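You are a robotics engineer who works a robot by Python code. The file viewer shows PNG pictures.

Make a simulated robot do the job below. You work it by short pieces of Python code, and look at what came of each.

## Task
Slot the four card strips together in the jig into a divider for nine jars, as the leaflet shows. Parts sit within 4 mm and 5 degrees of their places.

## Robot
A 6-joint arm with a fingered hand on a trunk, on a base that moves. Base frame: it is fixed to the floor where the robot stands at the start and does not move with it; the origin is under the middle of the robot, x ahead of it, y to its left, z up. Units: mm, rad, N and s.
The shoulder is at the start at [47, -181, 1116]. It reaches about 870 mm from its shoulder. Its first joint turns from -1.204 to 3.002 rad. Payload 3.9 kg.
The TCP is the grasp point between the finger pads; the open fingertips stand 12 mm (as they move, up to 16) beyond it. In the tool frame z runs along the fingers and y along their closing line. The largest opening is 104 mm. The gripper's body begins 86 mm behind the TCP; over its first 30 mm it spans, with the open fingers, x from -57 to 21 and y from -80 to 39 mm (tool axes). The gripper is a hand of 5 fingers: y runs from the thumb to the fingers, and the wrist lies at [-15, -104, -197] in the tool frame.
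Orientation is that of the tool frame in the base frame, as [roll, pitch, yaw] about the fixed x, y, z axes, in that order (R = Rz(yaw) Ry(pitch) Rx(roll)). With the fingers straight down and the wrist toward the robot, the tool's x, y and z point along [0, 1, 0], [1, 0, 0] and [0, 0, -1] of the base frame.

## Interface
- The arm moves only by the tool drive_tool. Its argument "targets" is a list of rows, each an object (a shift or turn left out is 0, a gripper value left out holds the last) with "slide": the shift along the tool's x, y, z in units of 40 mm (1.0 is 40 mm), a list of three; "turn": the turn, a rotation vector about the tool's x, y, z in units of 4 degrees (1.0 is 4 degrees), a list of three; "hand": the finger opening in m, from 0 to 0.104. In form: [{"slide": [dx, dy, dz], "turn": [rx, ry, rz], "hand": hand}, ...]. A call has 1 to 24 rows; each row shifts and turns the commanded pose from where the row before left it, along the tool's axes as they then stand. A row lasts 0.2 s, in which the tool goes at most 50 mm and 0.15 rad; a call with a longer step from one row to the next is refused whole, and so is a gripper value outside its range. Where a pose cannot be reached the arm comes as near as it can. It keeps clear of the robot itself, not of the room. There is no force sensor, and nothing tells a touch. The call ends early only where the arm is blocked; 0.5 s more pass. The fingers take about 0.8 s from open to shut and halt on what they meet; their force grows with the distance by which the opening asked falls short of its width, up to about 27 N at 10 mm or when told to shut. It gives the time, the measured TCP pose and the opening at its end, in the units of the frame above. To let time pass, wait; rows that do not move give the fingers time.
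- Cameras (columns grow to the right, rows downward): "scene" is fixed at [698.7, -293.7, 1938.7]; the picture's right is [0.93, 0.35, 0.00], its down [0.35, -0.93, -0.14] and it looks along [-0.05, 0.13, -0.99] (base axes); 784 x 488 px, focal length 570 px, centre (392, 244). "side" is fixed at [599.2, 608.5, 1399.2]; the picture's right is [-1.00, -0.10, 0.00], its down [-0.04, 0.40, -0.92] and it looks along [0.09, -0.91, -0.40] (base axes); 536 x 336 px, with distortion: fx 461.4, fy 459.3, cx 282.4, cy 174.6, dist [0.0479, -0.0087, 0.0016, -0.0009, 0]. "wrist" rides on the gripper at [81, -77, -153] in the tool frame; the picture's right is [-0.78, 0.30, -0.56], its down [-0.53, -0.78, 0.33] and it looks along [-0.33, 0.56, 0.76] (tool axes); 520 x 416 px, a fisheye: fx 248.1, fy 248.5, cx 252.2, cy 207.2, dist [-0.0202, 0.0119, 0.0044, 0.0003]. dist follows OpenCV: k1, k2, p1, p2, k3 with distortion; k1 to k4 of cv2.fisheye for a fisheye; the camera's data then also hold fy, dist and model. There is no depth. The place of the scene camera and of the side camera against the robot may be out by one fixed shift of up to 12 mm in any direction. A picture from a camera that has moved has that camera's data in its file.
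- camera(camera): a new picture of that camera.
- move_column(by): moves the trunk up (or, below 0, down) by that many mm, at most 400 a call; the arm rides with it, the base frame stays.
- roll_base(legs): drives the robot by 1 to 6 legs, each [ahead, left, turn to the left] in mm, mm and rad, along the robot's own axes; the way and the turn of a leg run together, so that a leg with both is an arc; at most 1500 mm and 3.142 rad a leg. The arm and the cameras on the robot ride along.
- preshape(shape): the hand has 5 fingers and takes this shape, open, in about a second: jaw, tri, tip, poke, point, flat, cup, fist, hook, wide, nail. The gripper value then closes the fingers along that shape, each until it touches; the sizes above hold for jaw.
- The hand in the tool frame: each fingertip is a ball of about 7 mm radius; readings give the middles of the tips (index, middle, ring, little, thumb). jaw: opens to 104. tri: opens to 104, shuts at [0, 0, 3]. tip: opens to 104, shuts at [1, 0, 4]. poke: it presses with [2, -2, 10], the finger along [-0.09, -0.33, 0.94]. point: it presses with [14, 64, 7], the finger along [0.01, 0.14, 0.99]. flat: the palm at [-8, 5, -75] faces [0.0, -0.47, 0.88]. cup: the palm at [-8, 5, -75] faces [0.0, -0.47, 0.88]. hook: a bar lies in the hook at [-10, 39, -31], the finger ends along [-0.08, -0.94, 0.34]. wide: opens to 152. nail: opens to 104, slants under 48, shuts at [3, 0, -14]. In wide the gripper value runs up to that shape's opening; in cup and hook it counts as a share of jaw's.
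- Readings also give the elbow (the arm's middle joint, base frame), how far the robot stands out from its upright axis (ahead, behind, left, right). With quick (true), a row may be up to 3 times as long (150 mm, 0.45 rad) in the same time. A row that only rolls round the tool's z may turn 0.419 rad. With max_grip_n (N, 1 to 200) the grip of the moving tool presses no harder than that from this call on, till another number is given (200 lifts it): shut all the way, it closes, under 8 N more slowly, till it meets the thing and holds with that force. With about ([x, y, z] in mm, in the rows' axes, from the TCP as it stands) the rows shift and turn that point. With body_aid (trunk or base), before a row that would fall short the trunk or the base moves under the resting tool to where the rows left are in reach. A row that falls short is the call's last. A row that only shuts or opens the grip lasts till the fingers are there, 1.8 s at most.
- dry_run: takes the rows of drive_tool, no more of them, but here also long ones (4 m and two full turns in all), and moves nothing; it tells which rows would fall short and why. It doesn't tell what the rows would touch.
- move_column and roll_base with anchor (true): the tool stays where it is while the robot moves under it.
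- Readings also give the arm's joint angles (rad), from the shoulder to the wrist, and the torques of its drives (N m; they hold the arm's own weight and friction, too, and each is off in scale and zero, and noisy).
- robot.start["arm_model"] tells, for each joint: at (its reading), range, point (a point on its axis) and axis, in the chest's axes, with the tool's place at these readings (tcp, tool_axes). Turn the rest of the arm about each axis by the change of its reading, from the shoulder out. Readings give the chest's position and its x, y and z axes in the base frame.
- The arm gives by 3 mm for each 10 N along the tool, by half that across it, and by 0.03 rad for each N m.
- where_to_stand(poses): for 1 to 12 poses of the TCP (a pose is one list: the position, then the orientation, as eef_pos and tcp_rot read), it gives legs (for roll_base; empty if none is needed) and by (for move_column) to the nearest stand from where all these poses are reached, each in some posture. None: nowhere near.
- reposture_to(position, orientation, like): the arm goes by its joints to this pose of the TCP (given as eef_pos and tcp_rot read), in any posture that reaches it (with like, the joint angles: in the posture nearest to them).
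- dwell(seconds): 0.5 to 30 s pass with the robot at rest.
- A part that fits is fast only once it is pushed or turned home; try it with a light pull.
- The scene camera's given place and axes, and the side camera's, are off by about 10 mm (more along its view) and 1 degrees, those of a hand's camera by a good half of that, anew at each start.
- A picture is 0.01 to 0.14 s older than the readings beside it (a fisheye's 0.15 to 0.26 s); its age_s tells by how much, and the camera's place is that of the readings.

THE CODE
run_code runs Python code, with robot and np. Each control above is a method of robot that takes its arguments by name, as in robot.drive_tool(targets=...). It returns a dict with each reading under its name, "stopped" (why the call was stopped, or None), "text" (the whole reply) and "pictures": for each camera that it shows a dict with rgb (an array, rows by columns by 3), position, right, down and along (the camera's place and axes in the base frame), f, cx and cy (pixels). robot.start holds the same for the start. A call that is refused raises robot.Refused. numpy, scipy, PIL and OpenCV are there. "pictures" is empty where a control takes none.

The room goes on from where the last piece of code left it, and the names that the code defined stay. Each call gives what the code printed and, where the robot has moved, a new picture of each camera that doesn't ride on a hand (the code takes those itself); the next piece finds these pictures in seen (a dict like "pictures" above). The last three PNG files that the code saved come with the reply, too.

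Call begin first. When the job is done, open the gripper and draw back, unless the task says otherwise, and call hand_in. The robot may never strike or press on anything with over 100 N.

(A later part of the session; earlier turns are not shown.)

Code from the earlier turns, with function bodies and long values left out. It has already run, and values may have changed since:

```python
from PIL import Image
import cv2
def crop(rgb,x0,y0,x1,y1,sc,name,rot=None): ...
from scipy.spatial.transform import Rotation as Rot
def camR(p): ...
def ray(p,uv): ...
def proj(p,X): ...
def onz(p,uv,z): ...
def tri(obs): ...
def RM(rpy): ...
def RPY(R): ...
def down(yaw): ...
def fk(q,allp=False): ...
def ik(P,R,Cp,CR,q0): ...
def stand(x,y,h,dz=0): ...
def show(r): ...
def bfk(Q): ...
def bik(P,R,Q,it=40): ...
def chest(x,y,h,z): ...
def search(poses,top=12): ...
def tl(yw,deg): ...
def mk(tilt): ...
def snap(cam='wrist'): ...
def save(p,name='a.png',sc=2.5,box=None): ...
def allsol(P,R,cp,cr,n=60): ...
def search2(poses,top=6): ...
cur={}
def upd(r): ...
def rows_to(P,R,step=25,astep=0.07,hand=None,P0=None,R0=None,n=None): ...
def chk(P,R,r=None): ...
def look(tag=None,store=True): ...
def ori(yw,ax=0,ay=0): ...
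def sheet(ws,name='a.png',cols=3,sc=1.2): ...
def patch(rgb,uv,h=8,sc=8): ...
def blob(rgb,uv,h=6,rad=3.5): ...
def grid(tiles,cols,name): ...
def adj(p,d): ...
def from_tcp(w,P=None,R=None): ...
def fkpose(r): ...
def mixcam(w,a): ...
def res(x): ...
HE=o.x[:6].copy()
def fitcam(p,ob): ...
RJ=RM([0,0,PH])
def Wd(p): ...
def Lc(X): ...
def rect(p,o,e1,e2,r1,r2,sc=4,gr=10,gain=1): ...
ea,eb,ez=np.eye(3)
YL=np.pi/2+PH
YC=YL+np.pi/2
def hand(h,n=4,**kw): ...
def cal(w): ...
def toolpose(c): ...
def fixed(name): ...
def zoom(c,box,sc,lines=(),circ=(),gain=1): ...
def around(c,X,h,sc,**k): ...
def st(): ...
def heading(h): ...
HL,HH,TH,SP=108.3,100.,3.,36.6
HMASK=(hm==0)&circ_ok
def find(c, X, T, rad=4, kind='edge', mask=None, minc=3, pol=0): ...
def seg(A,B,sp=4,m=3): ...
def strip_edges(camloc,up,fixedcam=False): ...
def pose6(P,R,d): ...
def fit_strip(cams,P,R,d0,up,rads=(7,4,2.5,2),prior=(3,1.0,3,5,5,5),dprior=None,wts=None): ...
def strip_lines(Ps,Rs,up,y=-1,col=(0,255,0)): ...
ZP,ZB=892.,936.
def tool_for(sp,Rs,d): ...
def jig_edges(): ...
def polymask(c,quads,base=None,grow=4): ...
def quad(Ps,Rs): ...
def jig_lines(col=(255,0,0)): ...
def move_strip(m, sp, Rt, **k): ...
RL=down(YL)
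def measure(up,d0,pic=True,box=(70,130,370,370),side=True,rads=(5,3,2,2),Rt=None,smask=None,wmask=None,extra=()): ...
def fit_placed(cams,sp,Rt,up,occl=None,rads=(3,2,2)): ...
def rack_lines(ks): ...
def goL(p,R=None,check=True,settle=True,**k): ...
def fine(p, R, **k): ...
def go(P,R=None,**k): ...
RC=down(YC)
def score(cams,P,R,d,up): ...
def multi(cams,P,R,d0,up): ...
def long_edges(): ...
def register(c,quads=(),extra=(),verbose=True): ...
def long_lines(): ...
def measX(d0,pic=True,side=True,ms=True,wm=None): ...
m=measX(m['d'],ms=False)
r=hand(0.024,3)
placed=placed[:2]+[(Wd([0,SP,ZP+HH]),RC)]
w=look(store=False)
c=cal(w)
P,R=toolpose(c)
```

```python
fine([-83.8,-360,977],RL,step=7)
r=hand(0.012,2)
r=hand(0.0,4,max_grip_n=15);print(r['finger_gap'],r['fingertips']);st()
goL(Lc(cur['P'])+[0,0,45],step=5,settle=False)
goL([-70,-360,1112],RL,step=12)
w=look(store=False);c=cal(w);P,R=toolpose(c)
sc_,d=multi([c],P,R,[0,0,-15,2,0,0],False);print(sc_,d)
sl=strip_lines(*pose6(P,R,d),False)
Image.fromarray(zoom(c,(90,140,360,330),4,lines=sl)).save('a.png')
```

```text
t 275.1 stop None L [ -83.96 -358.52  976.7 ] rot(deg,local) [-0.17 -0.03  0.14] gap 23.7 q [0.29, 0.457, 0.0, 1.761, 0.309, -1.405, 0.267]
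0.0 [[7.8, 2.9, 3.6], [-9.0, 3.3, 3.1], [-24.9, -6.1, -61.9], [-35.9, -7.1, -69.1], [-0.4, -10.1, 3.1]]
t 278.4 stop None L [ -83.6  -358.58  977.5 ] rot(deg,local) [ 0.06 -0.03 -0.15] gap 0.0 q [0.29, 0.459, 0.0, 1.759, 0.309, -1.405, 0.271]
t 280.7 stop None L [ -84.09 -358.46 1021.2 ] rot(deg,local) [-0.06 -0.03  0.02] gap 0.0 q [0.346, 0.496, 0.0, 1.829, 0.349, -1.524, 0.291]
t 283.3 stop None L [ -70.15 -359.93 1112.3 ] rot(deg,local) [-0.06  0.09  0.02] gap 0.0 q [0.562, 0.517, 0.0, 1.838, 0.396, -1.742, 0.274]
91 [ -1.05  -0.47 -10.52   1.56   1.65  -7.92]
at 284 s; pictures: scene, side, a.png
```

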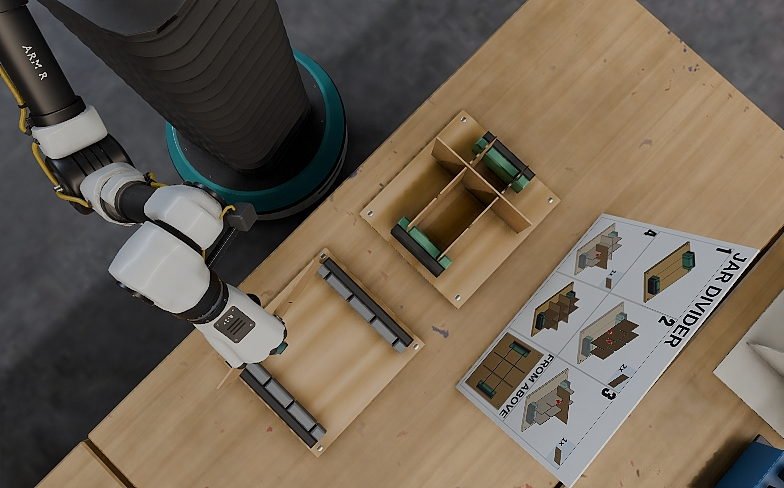

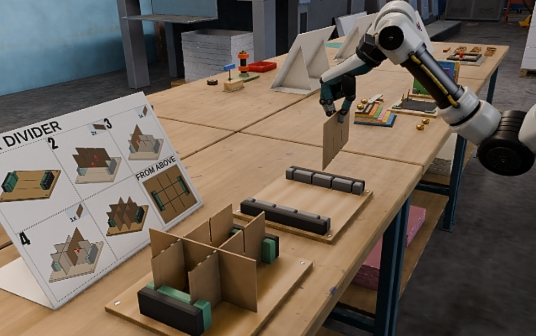

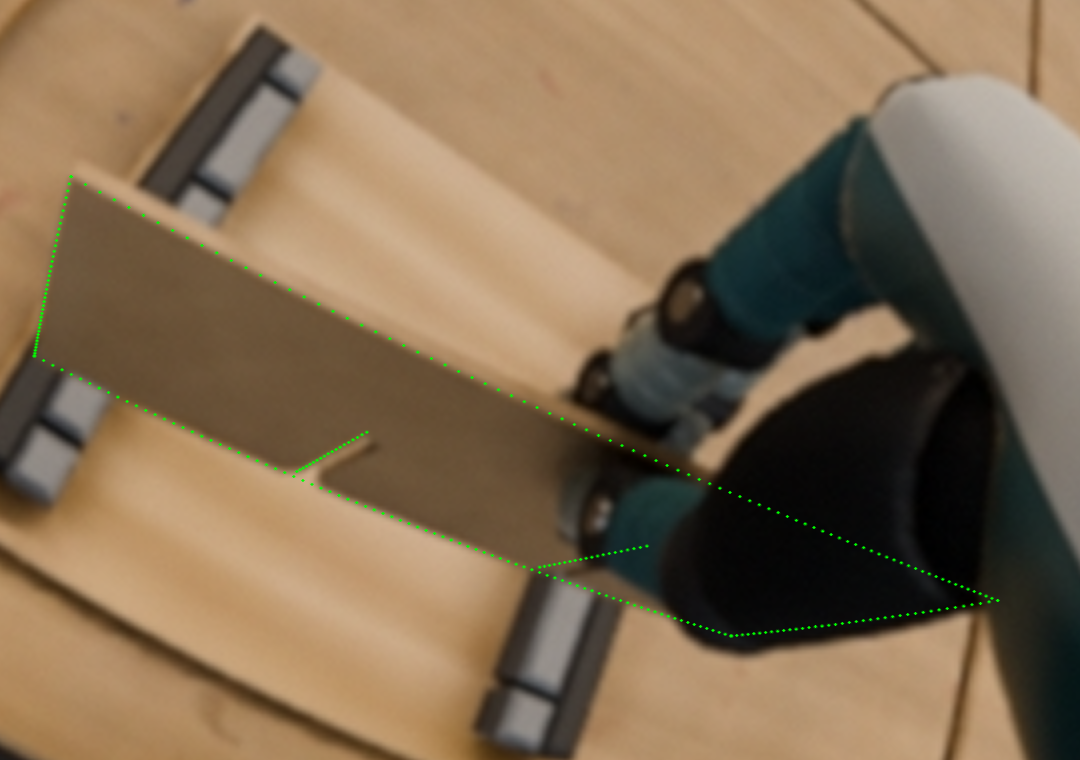

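```python
print(cur['r']['fingertips'])
sc_,d=multi([c,fixed('side')],P,R,[1,-3.3,-15,2,0,-4],False);print(sc_,d)
goL([20,-140,1118],step=18)
heading(0.38);upd(robot.dwell(seconds=0.5))
goL([10,-SP+3,1118],down(YC-0.07),step=10,astep=.045)
w=look(store=False);c=cal(w);P,R=toolpose(c);dc=fixed('side');print(cur['r']['fingertips'])
sc_,d=multi([c,dc],P,R,[1,-3.3,-15,2,0,-3],False);print(sc_,d)
sl=strip_lines(*pose6(P,R,d),False)
Image.fromarray(zoom(c,(90,140,360,370),5,lines=sl+long_lines())).save('a.png')
Image.fromarray(around(dc,P-[0,0,55],70,8,lines=sl)).save('b.png')
```

```text
[[9.2, 2.2, 4.1], [-8.9, 4.9, 4.0], [-25.9, -4.8, -65.3], [-36.9, -6.1, -69.5], [-0.3, -9.4, 3.6]]
214 [ -2.67  -3.28 -16.86   1.     2.08  -7.94]
t 287.8 stop None L [  20.31 -141.42 1119.4 ] rot(deg,local) [-0.06  0.09 -0.03] gap 0.0 q [0.93, -0.124, 0.0, 1.258, -0.241, -1.557, 0.206]
[119.9, 133.6, 0.384]
t 293.0 stop None L [  20.71 -140.59 1117.9 ] rot(deg,local) [0.23 0.15 0.2 ] gap 0.0 q [0.201, 1.112, 0.0, 1.932, 0.628, -1.599, 1.025]
t 301.7 stop None L [  10.68  -32.52 1118.1 ] rot(deg,local) [ 0.09 -0.06 -3.92] gap 0.0 q [0.677, 0.833, 0.0, 1.506, 1.229, -1.691, -0.604]
[[9.1, 2.8, 3.8], [-8.9, 4.9, 4.0], [-25.9, -4.8, -65.3], [-36.9, -6.1, -69.5], [-0.3, -9.5, 3.2]]
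216 [  0.6   -2.23 -15.16   1.86   1.79  -6.43]
at 302 s; pictures: scene, side, a.png, b.png
```

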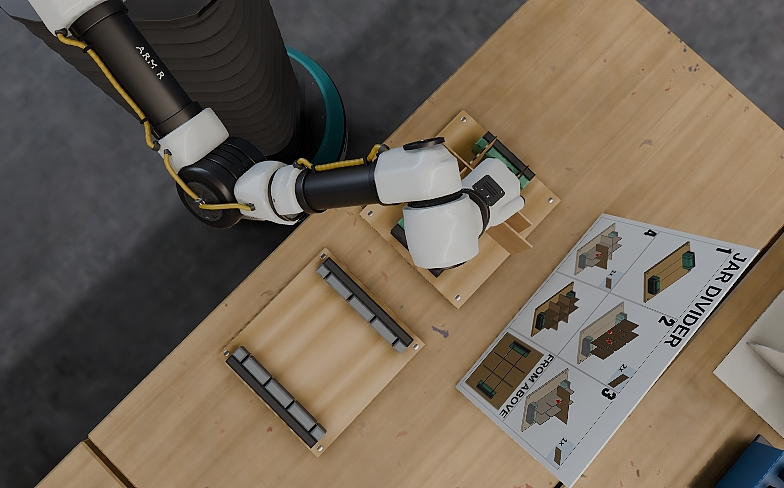

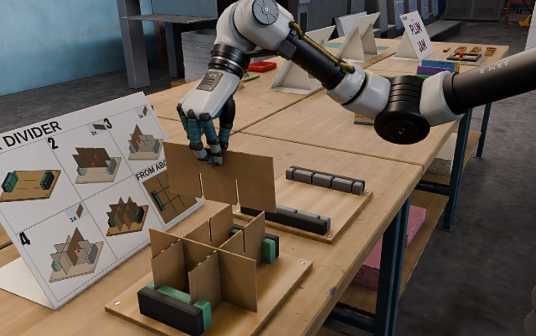

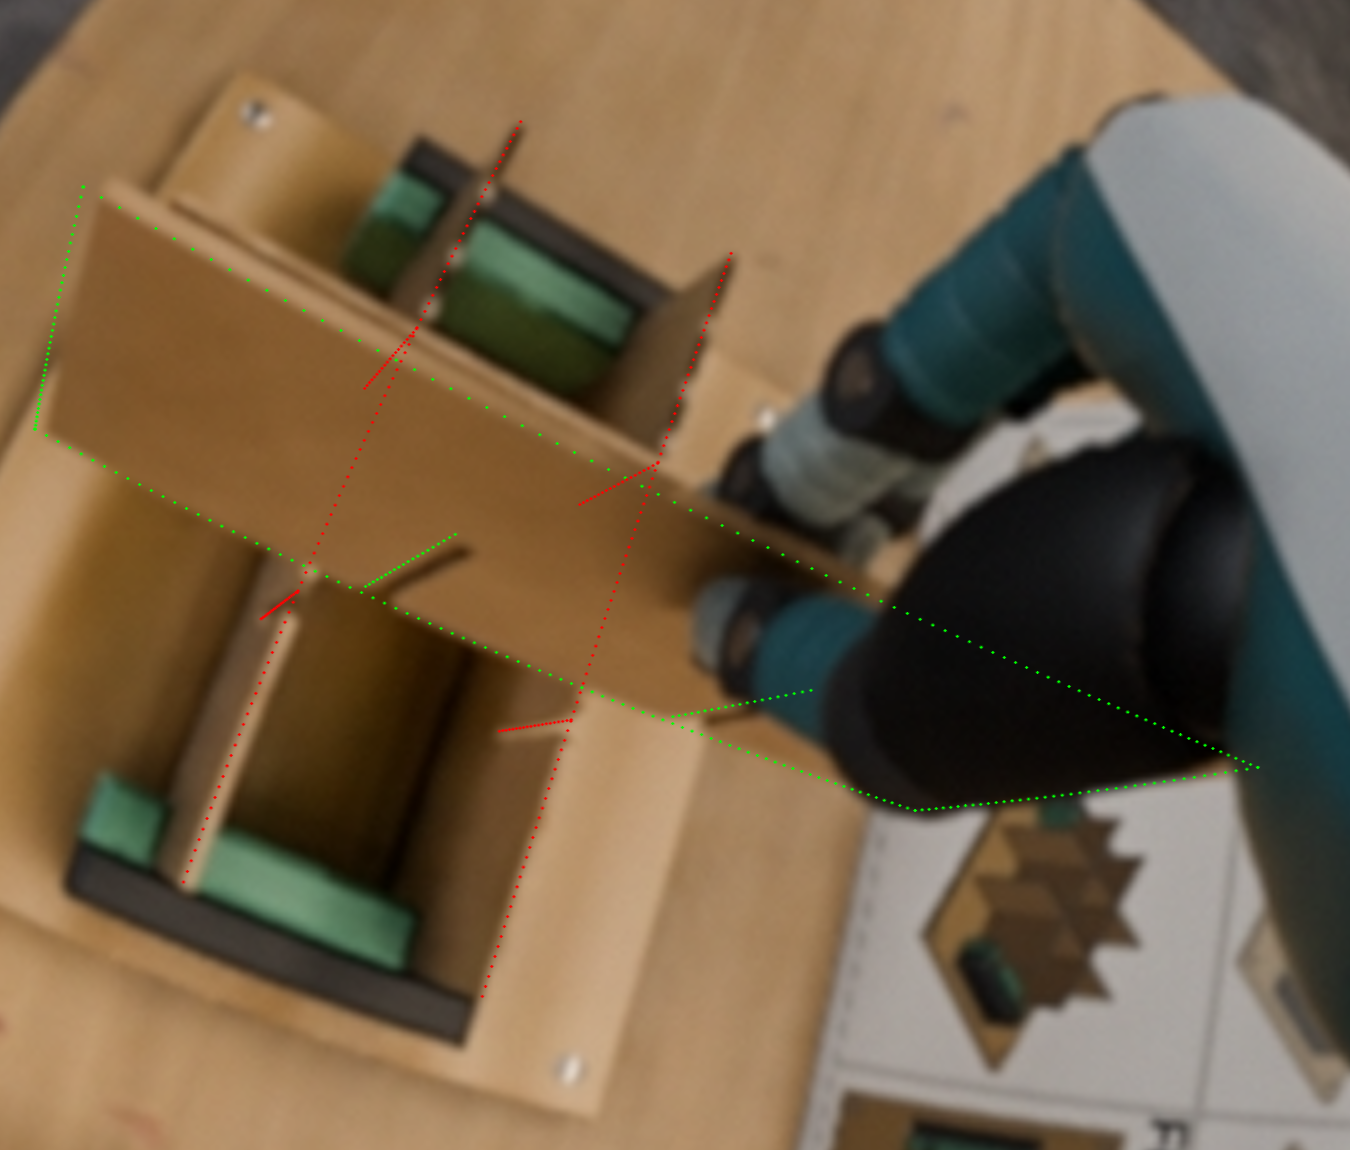

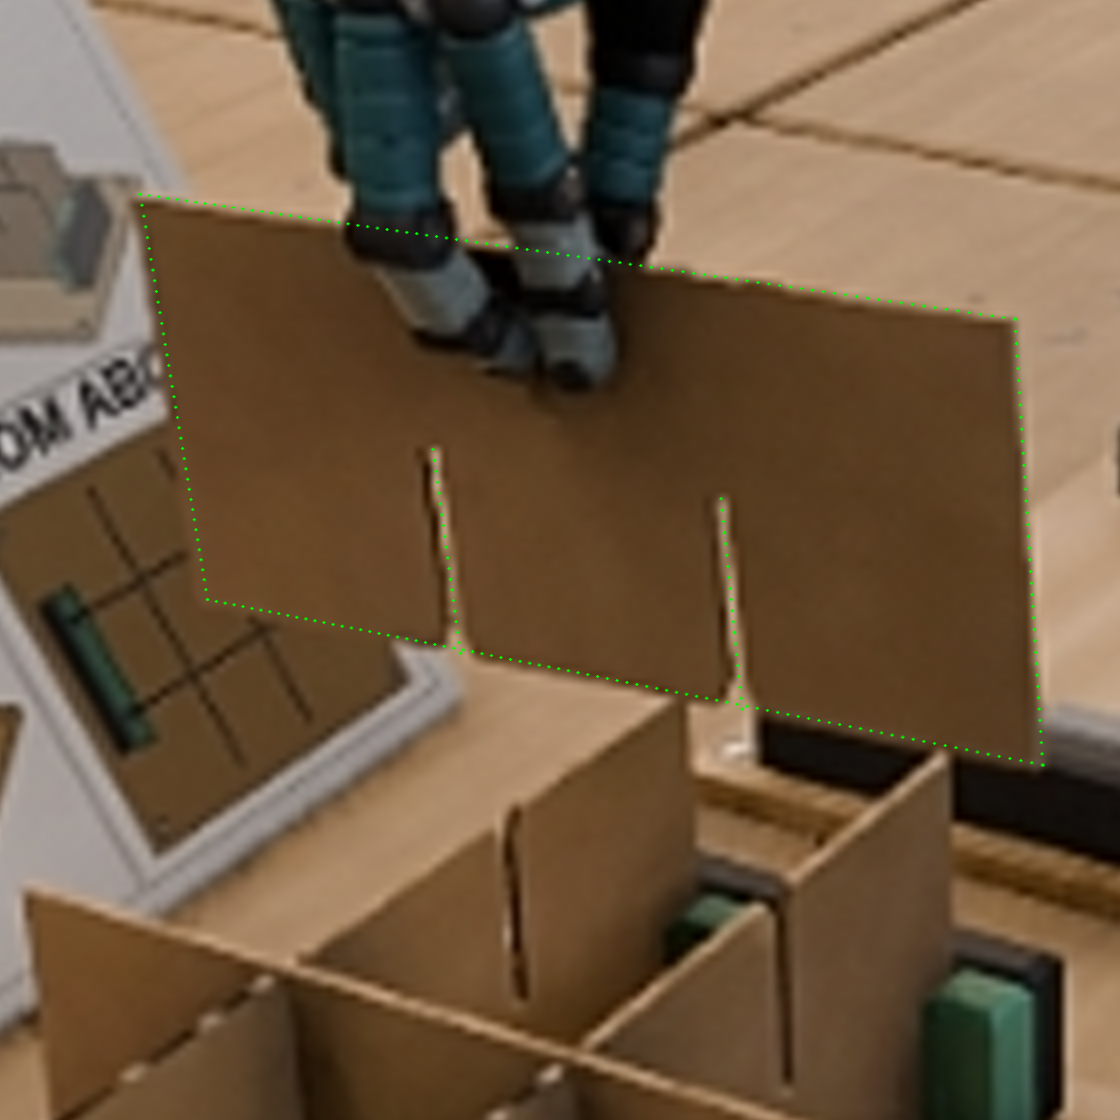

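```python
HM0=HMASK.copy()
pts=np.array([(690,570),(690,660),(760,730),(820,770),(870,815),(920,835),(1000,825),(1250,775),(1250,560)])/5+[90,140]
hm2=np.zeros((416,520),'u1');cv2.fillPoly(hm2,[np.round(pts).astype(np.int32)],1)
HMASK=HM0&(cv2.dilate(hm2,np.ones((5,5),'u1'))==0)
def multi2(cams,P,R,d0,up,yws=(0,-2.5,2.5,-5,5),xs=(0,-2.5,2.5)):
    out=[]
    for yw in yws:
        for x in xs:
            dd=np.array(d0,float);dd[5]+=yw;dd[0]+=x
            d,info=fit_strip(cams,P,R,dd,up,rads=(4,2.5,2),dprior=dd,prior=(2,.7,1.5,4,2,4),wts=[1,.7]);out.append((score(cams,P,R,d,up),d))
    out.sort(key=lambda t:-t[0]);return out
o=multi2([c,dc],P,R,[-2,-3,-16,1.5,2,-6.4],False,yws=(0,-2,2))
for t in o[:5]: print(t)
d=o[0][1]
sl=strip_lines(*pose6(P,R,d),False)
Image.fromarray(zoom(c,(90,140,360,370),5,lines=sl+long_lines())).save('a.png')
Image.fromarray(around(dc,P-[0,0,55],70,8,lines=sl)).save('b.png')
```

```text
(np.int64(216), array([  1.85,   0.1 , -15.8 ,   3.32,   1.6 ,  -6.41]))
(np.int64(213), array([  0.66,  -2.23, -15.18,   1.86,   1.79,  -6.44]))
(np.int64(213), array([  0.82,  -2.22, -15.17,   1.88,   1.82,  -6.47]))
(np.int64(212), array([  0.8 ,  -2.22, -15.17,   1.87,   1.81,  -6.46]))
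(np.int64(212), array([  0.63,  -2.23, -15.19,   1.86,   1.77,  -6.44]))
at 302 s; pictures: a.png, b.png
```

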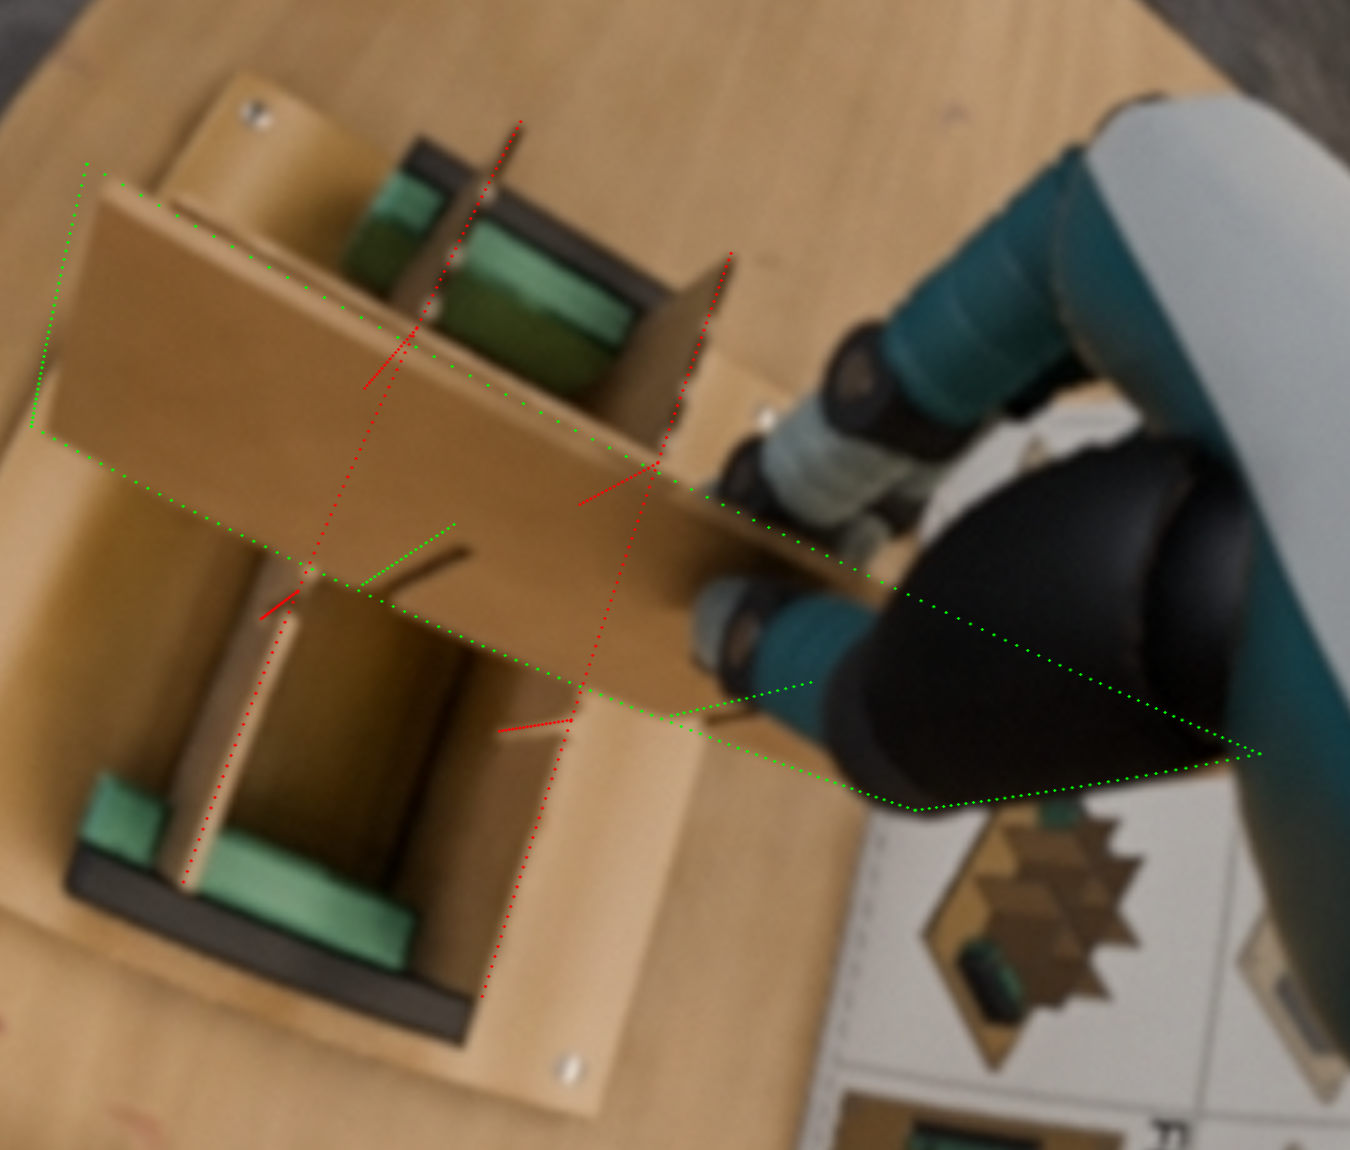

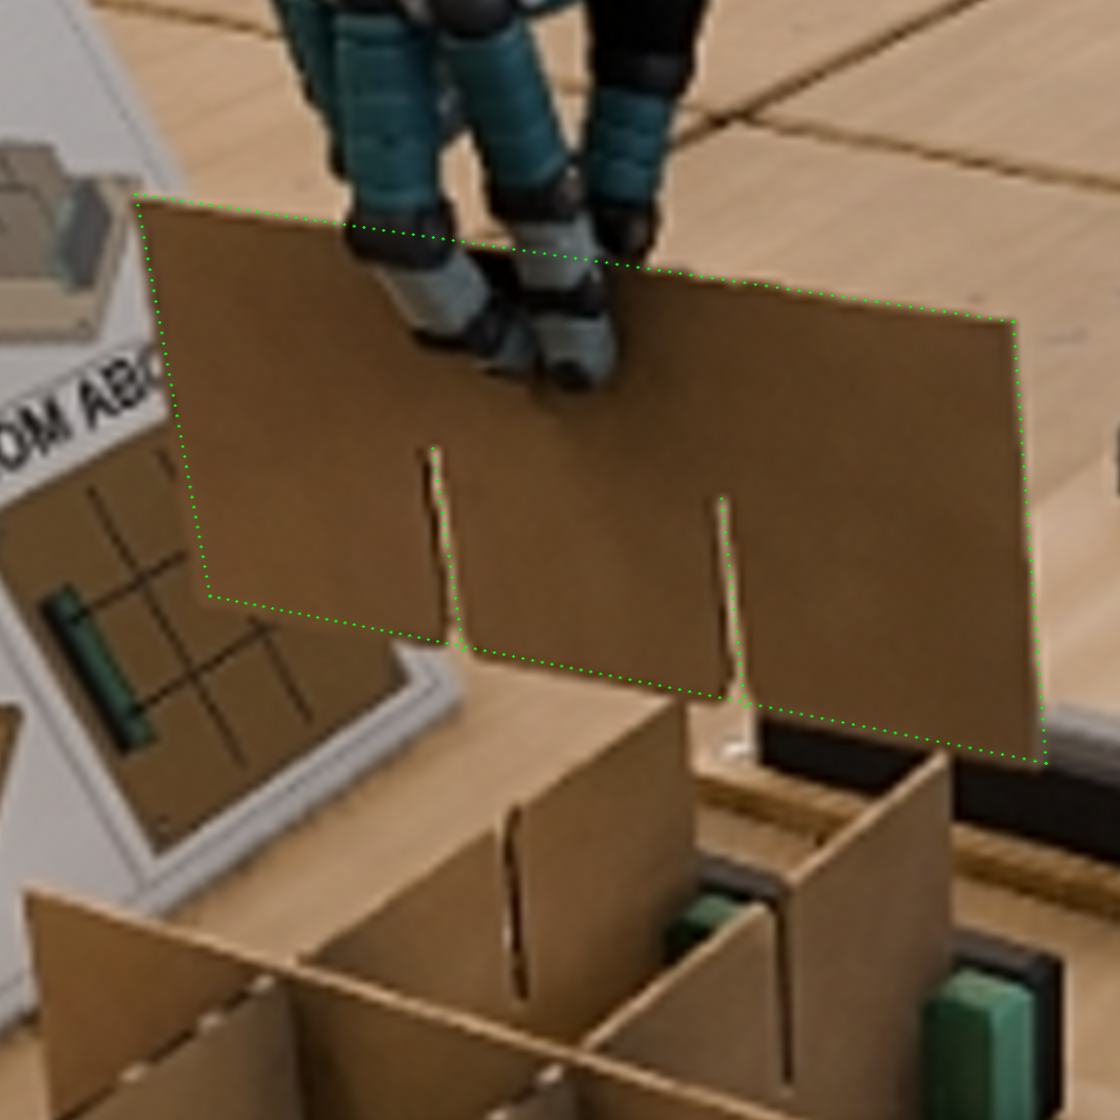

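```python
c0=c
c=register(c0,[quad(*pose6(P,R,d))]+[quad(*p) for p in placed]);c=register(c,[quad(*pose6(P,R,d))]+[quad(*p) for p in placed])
P,R=toolpose(c);print(Lc(P),Lc(toolpose(c0)[0]),Lc(w['P']),Lc(toolpose(adj(w,HE))[0]))
for cams,wt in (([c],None),([dc],None),([c,dc],[1,.4])):
    d,info=fit_strip(cams,P,R,[-2.3,-3,-16,1.5,2,-6.4],False,rads=(3,2,2),prior=(2,.7,1.5,4,2,4),wts=wt);print(d,info)
    Ps,Rs=pose6(P,R,d);print('  mouths',Lc(Ps+Rs@[SP,0,HH]),Lc(Ps+Rs@[-SP,0,HH]))
sl=strip_lines(*pose6(P,R,d),False)
Image.fromarray(zoom(c,(90,140,360,370),5,lines=sl+long_lines()+jig_lines((0,128,255)))).save('a.png')
Image.fromarray(around(dc,P-[0,0,55],70,8,lines=sl+long_lines())).save('b.png')
```

```text
reg [-0.27 -0.42  0.01  1.04 -0.46  0.36] [(3, 0.33), (13, 0.48), (26, -0.55), (3, -0.09), (15, -0.25), (16, 0.26)] 3
reg [-0.08  0.02 -0.02  0.25 -0.14 -0.03] [(3, 0.36), (13, 0.48), (26, -0.54), (3, -0.1), (16, -0.25), (16, 0.28)] 3
[   9.8   -32.22 1118.26] [  10.47  -32.64 1118.34] [  10.68  -32.52 1118.2 ] [  10.29  -32.74 1118.46]
[ -2.24  -2.62 -16.77   1.68   1.98  -6.56] [(4, -0.19), (15, 0.13), (16, 0.04), (27, -0.01), (20, -0.01)]
  mouths [ -28.17  -39.38 1036.44] [  44.91  -35.96 1033.79]
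[ -0.72  -3.25 -14.9    1.84   1.76  -6.36] [(12, -0.06), (15, 0.1), (15, -0.08), (32, -0.04), (33, -0.01), (49, -0.04)]
  mouths [ -29.36  -40.05 1034.43] [  43.73  -36.89 1032.05]
[ -1.76  -2.22 -15.46   1.83   1.84  -6.39] [(5, -0.39), (15, 0.01), (16, 0.07), (28, 0.12), (21, -0.02), (12, 0.04), (15, 0.09), (15, -0.15), (32, 0.82), (33, 0.82), (51, -0.2)]
  mouths [ -28.39  -39.09 1035.04] [  44.7   -35.88 1032.57]
at 302 s; pictures: a.png, b.png
```

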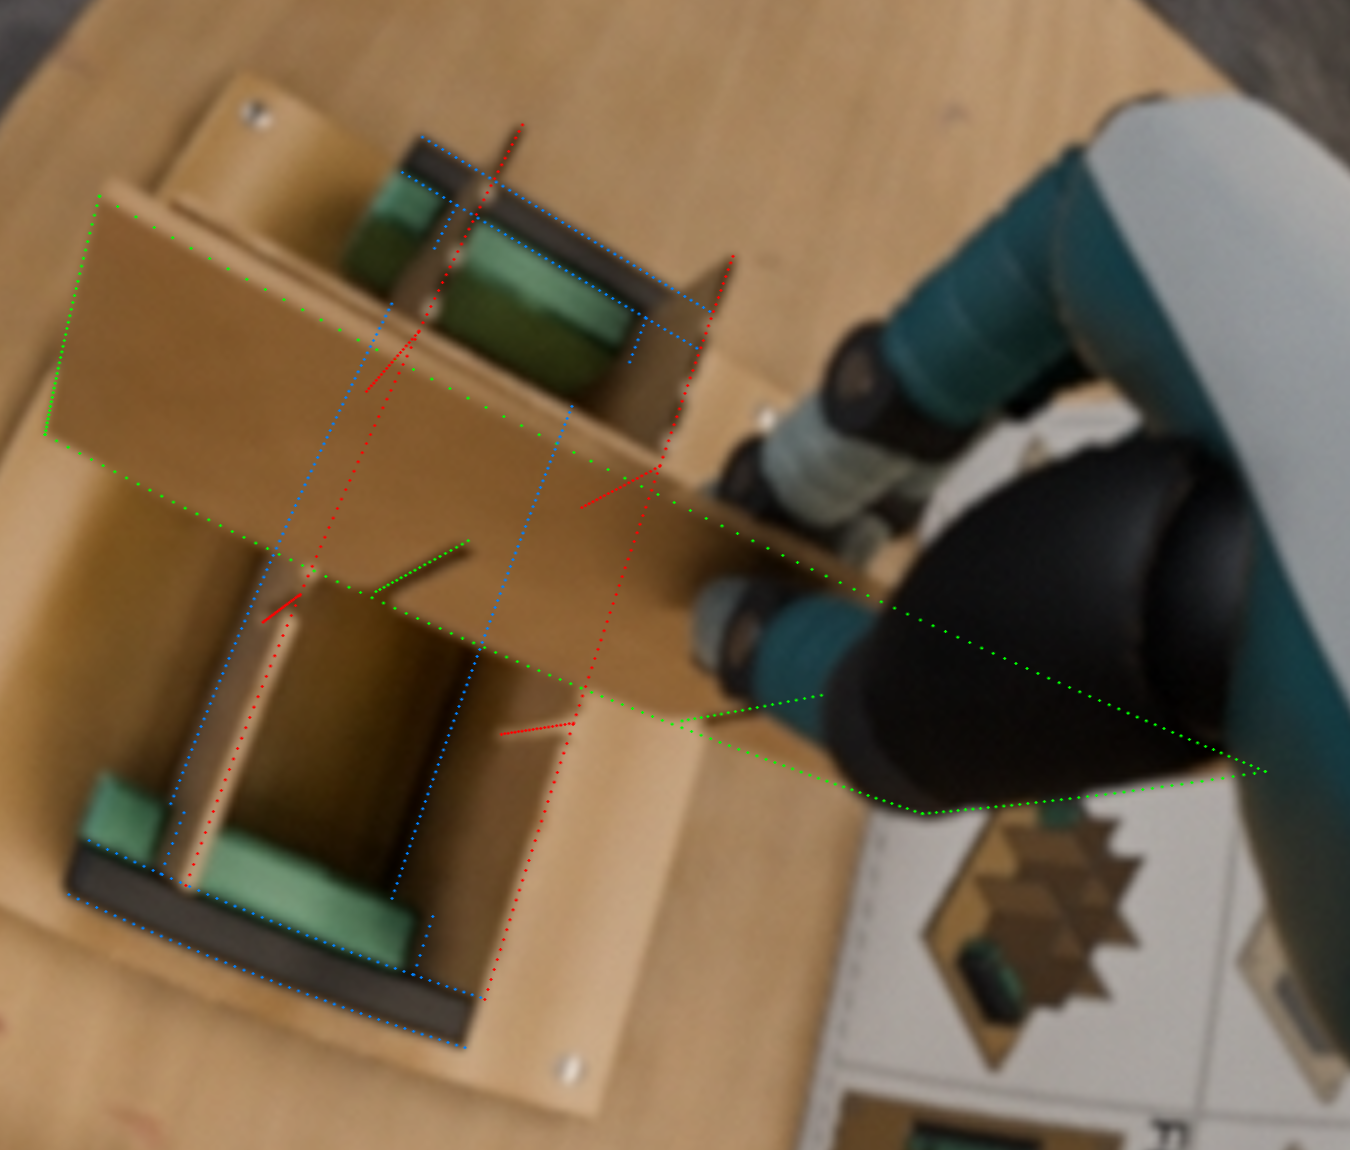

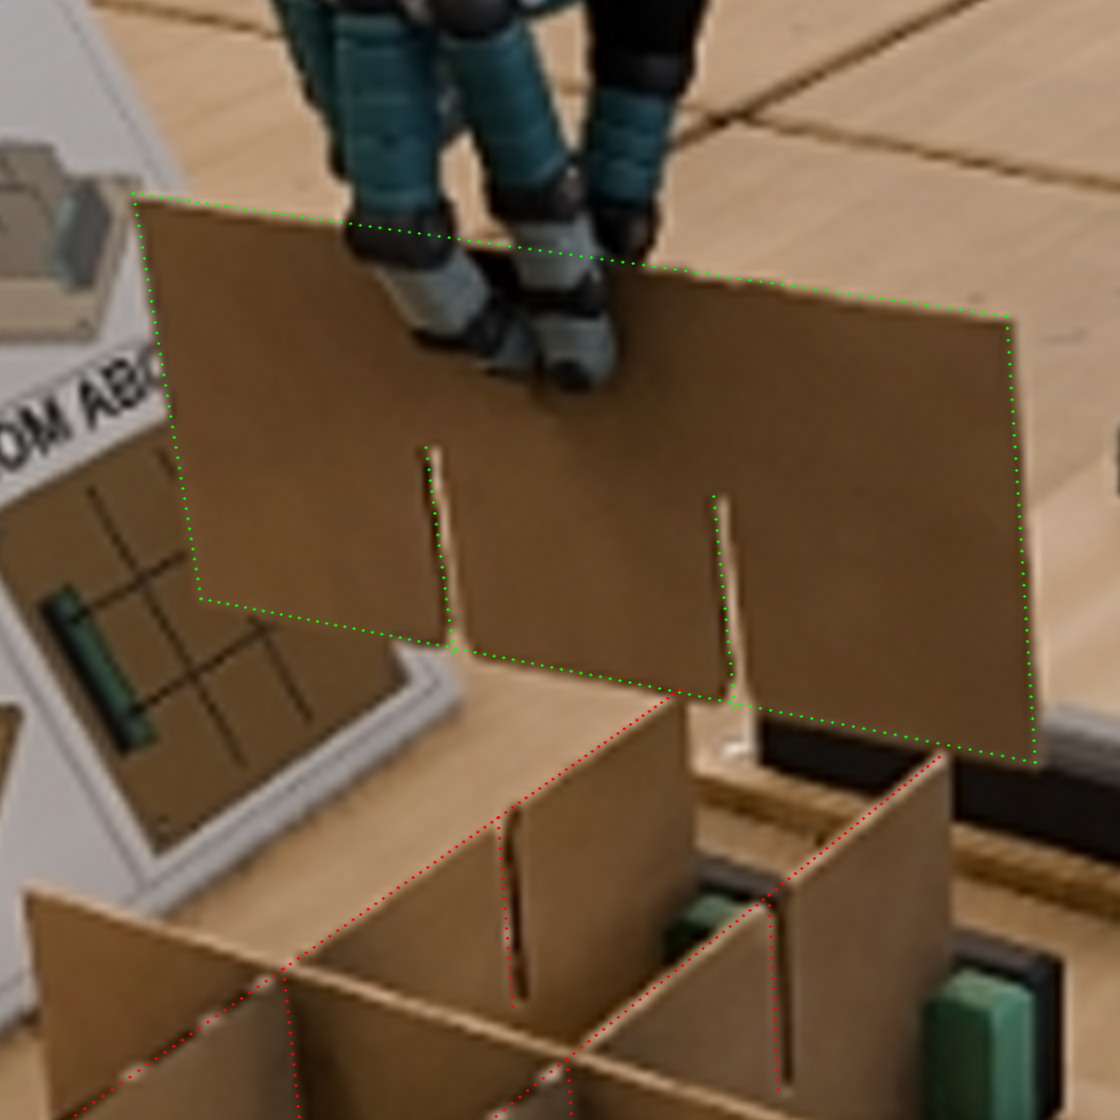

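```python
_fixed=fixed
def fixed(name):
    p=_fixed(name)
    if name=='side': p['cx']=p['cx']+0.6
    return p
def measY(d0,pic=True,yws=(0,-2,2),tb=-36.8):
    w=look(store=False);c=cal(w);P,R=toolpose(c);dc=fixed('side')
    c=register(c,[quad(*pose6(P,R,d0))]+[quad(*p) for p in placed],long_edges(),verbose=False);P,R=toolpose(c)
    out=[]
    for yw in yws:
        dd=np.array(d0,float);dd[5]+=yw
        d,info=fit_strip([c,dc],P,R,dd,False,rads=(3,2,2),dprior=dd,prior=(1,.6,1,3,1.5,4),wts=[1,.45]);out.append((score([c,dc],P,R,d,False),d,info))
    out.sort(key=lambda t:-t[0]);sc_,d,info=out[0];print('inhand',sc_,d,info)
    Ps,Rs=pose6(P,R,d)
    err=np.degrees(Rot.from_matrix(RJ.T@Rs@RC.T@RJ).as_rotvec())
    e=np.array([Lc(Ps+Rs@[sx*SP,0,HH])[:2]-[-sx*SP,tb] for sx in (1,-1)])
    print('strip top',Lc(Ps),'rot err',err,'mouth err',e.ravel(),'z',Lc(Ps+Rs@[0,0,HH])[2])
    if pic:
        sl=strip_lines(Ps,Rs,False)
        Image.fromarray(zoom(c,(90,140,360,370),5,lines=sl+long_lines())).save('a.png')
        Image.fromarray(around(dc,Ps-[0,0,70],70,7,lines=sl+long_lines())).save('b.png')
    return dict(w=w,c=c,P=P,R=R,d=d,Ps=Ps,Rs=Rs,dc=dc,e=e)
m=dict(P=P,R=R,d=np.array([-2.1,-2.5,-16.2,1.75,1.9,-6.5]))
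move_strip(m,[0,-36.8,992+11+HH],RC,step=4,astep=.008)
m=measY(m['d'])
```

```text
t 304.9 stop None L [  -0.42  -33.32 1086.6 ] rot(deg,local) [ 1.49 -1.69 -6.24] gap 0.0 q [0.503, 0.892, 0.0, 1.62, 1.265, -1.517, -0.55]
inhand 213 [ -2.01  -1.48 -15.35   2.5    1.25  -5.48] [(6, -0.35), (15, 0.11), (14, -0.0), (30, -0.0), (22, 0.0), (15, 0.09), (15, 0.05), (11, 0.21), (25, -0.04), (33, 0.1), (49, -0.15)]
strip top [  -0.02  -35.67 1101.8 ] rot err [-0.98 -0.44 -0.73] mouth err [ 0.75 -0.13  0.74 -1.05] z 1001.8129579441986
at 305 s; pictures: scene, side, a.png, b.png
```

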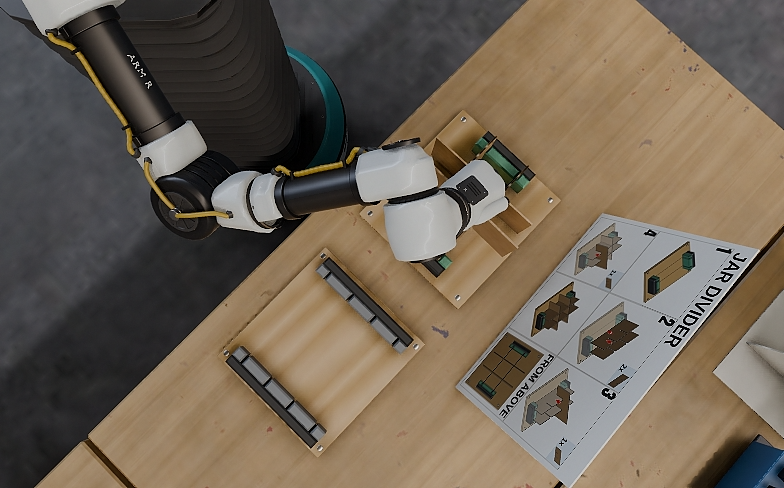

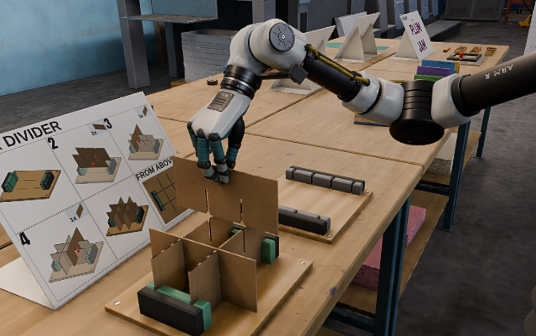

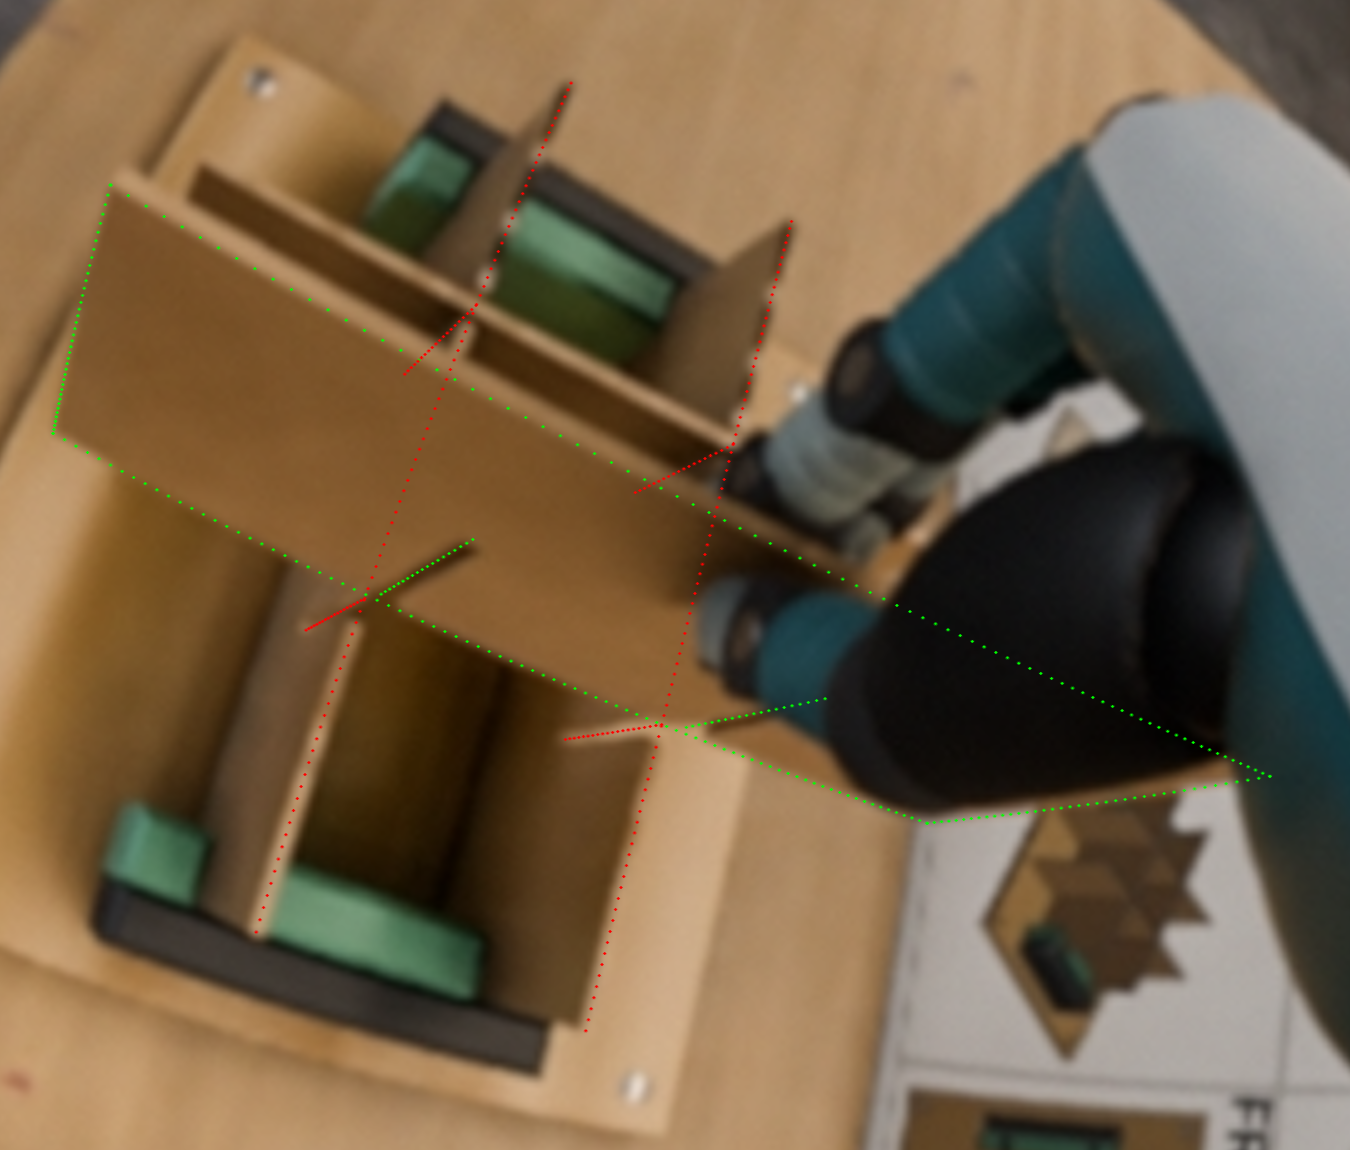

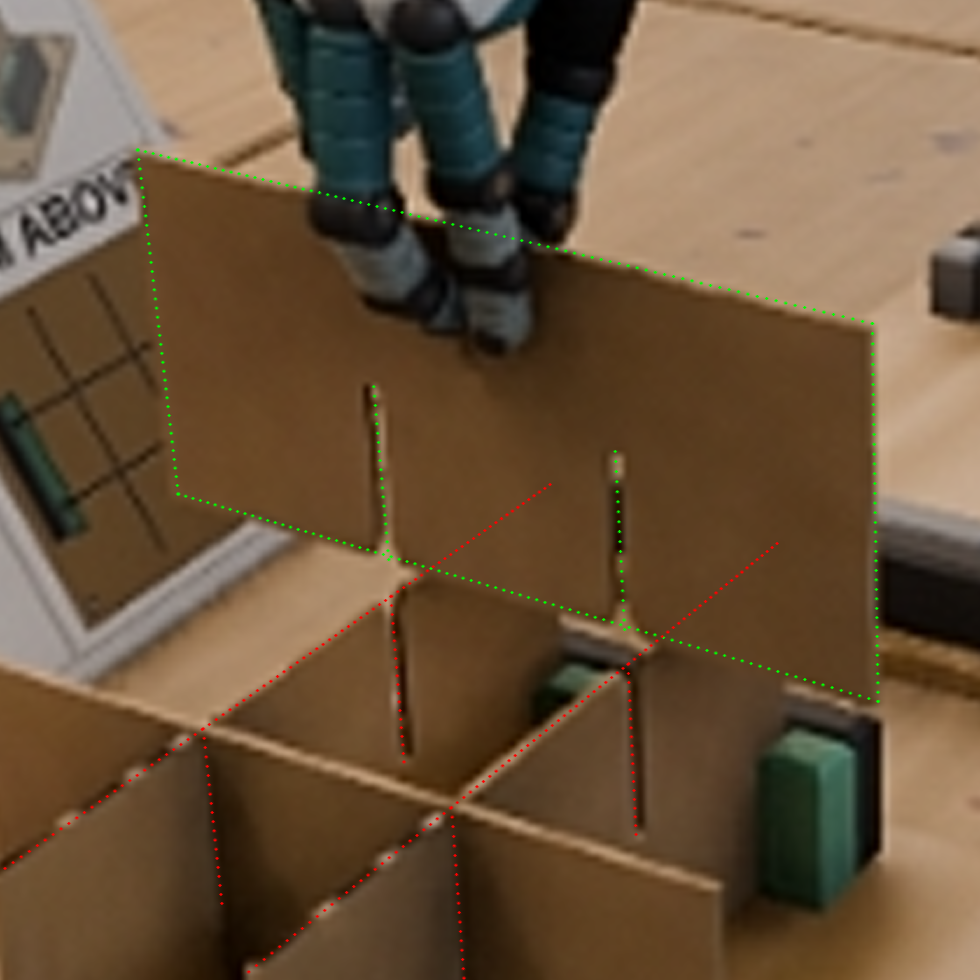

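```python
print(robot.dry_run(targets=rows_to(cur['P']-[0,0,115],cur['R'],n=8))['text'][:200],chk(cur['P']-[0,0,115],cur['R']))
for it in range(3):
    move_strip(m,[0,-36.8,992+4+HH],RC,step=1.5,astep=.006)
    m=measY(m['d'],pic=False);e=m['e']
    if np.abs(e).max()<1.4:
        goL(Lc(cur['P'])+[-e.mean(0)[0]*.5,-e.mean(0)[1]*.5,-19],step=2.5)
        m=measY(m['d']);break
```

```text
every row is in reach
fingertips at the last pose, as now bent (base frame): [[746.0, -77.0, 967.0], [762.0, -84.0, 968.0], [768.0, -102.0, 1037.0], [777.0, -108.0, 1042.0], [747.0, -91.0, 968.0]] (np.True_, array([ 0.39,  0.77,  1.46,  1.17, -1.35, -0.74]), np.float64(0.0), np.float64(0.52), 62)
t 306.9 stop None L [  -1.1   -34.27 1081.3 ] rot(deg,local) [ 2.61 -1.22 -5.72] gap 0.0 q [0.485, 0.906, 0.0, 1.607, 1.299, -1.489, -0.567]
inhand 222 [ -1.99  -1.16 -15.14   2.71   1.21  -5.31] [(6, -0.3), (15, 0.2), (15, -0.01), (28, -0.02), (22, 0.0), (15, 0.15), (14, 0.09), (11, -0.13), (27, -0.07), (33, 0.27), (51, -0.05)]
strip top [  -0.08  -36.73 1096.1 ] rot err [-0.05 -0.02 -0.46] mouth err [-0.05  0.27 -0.05 -0.32] z 996.1020344494337
t 309.8 stop None L [  -0.94  -34.63 1062.2 ] rot(deg,local) [ 2.61 -1.22 -5.72] gap 0.0 q [0.456, 0.89, 0.0, 1.593, 1.286, -1.457, -0.592]
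inhand 218 [ -1.93  -1.05 -15.28   2.56   0.68  -4.83] [(7, -0.32), (15, 0.18), (13, -0.07), (31, -0.04), (22, -0.01), (15, 0.24), (14, 0.04), (10, -0.2), (33, -0.06), (33, 0.38), (50, -0.06)]
strip top [  -0.11  -36.46 1077.35] rot err [ 0.11 -0.5  -0.96] mouth err [ 0.78  1.15  0.77 -0.08] z 977.3547849754946
at 310 s; pictures: scene, side, a.png, b.png
```

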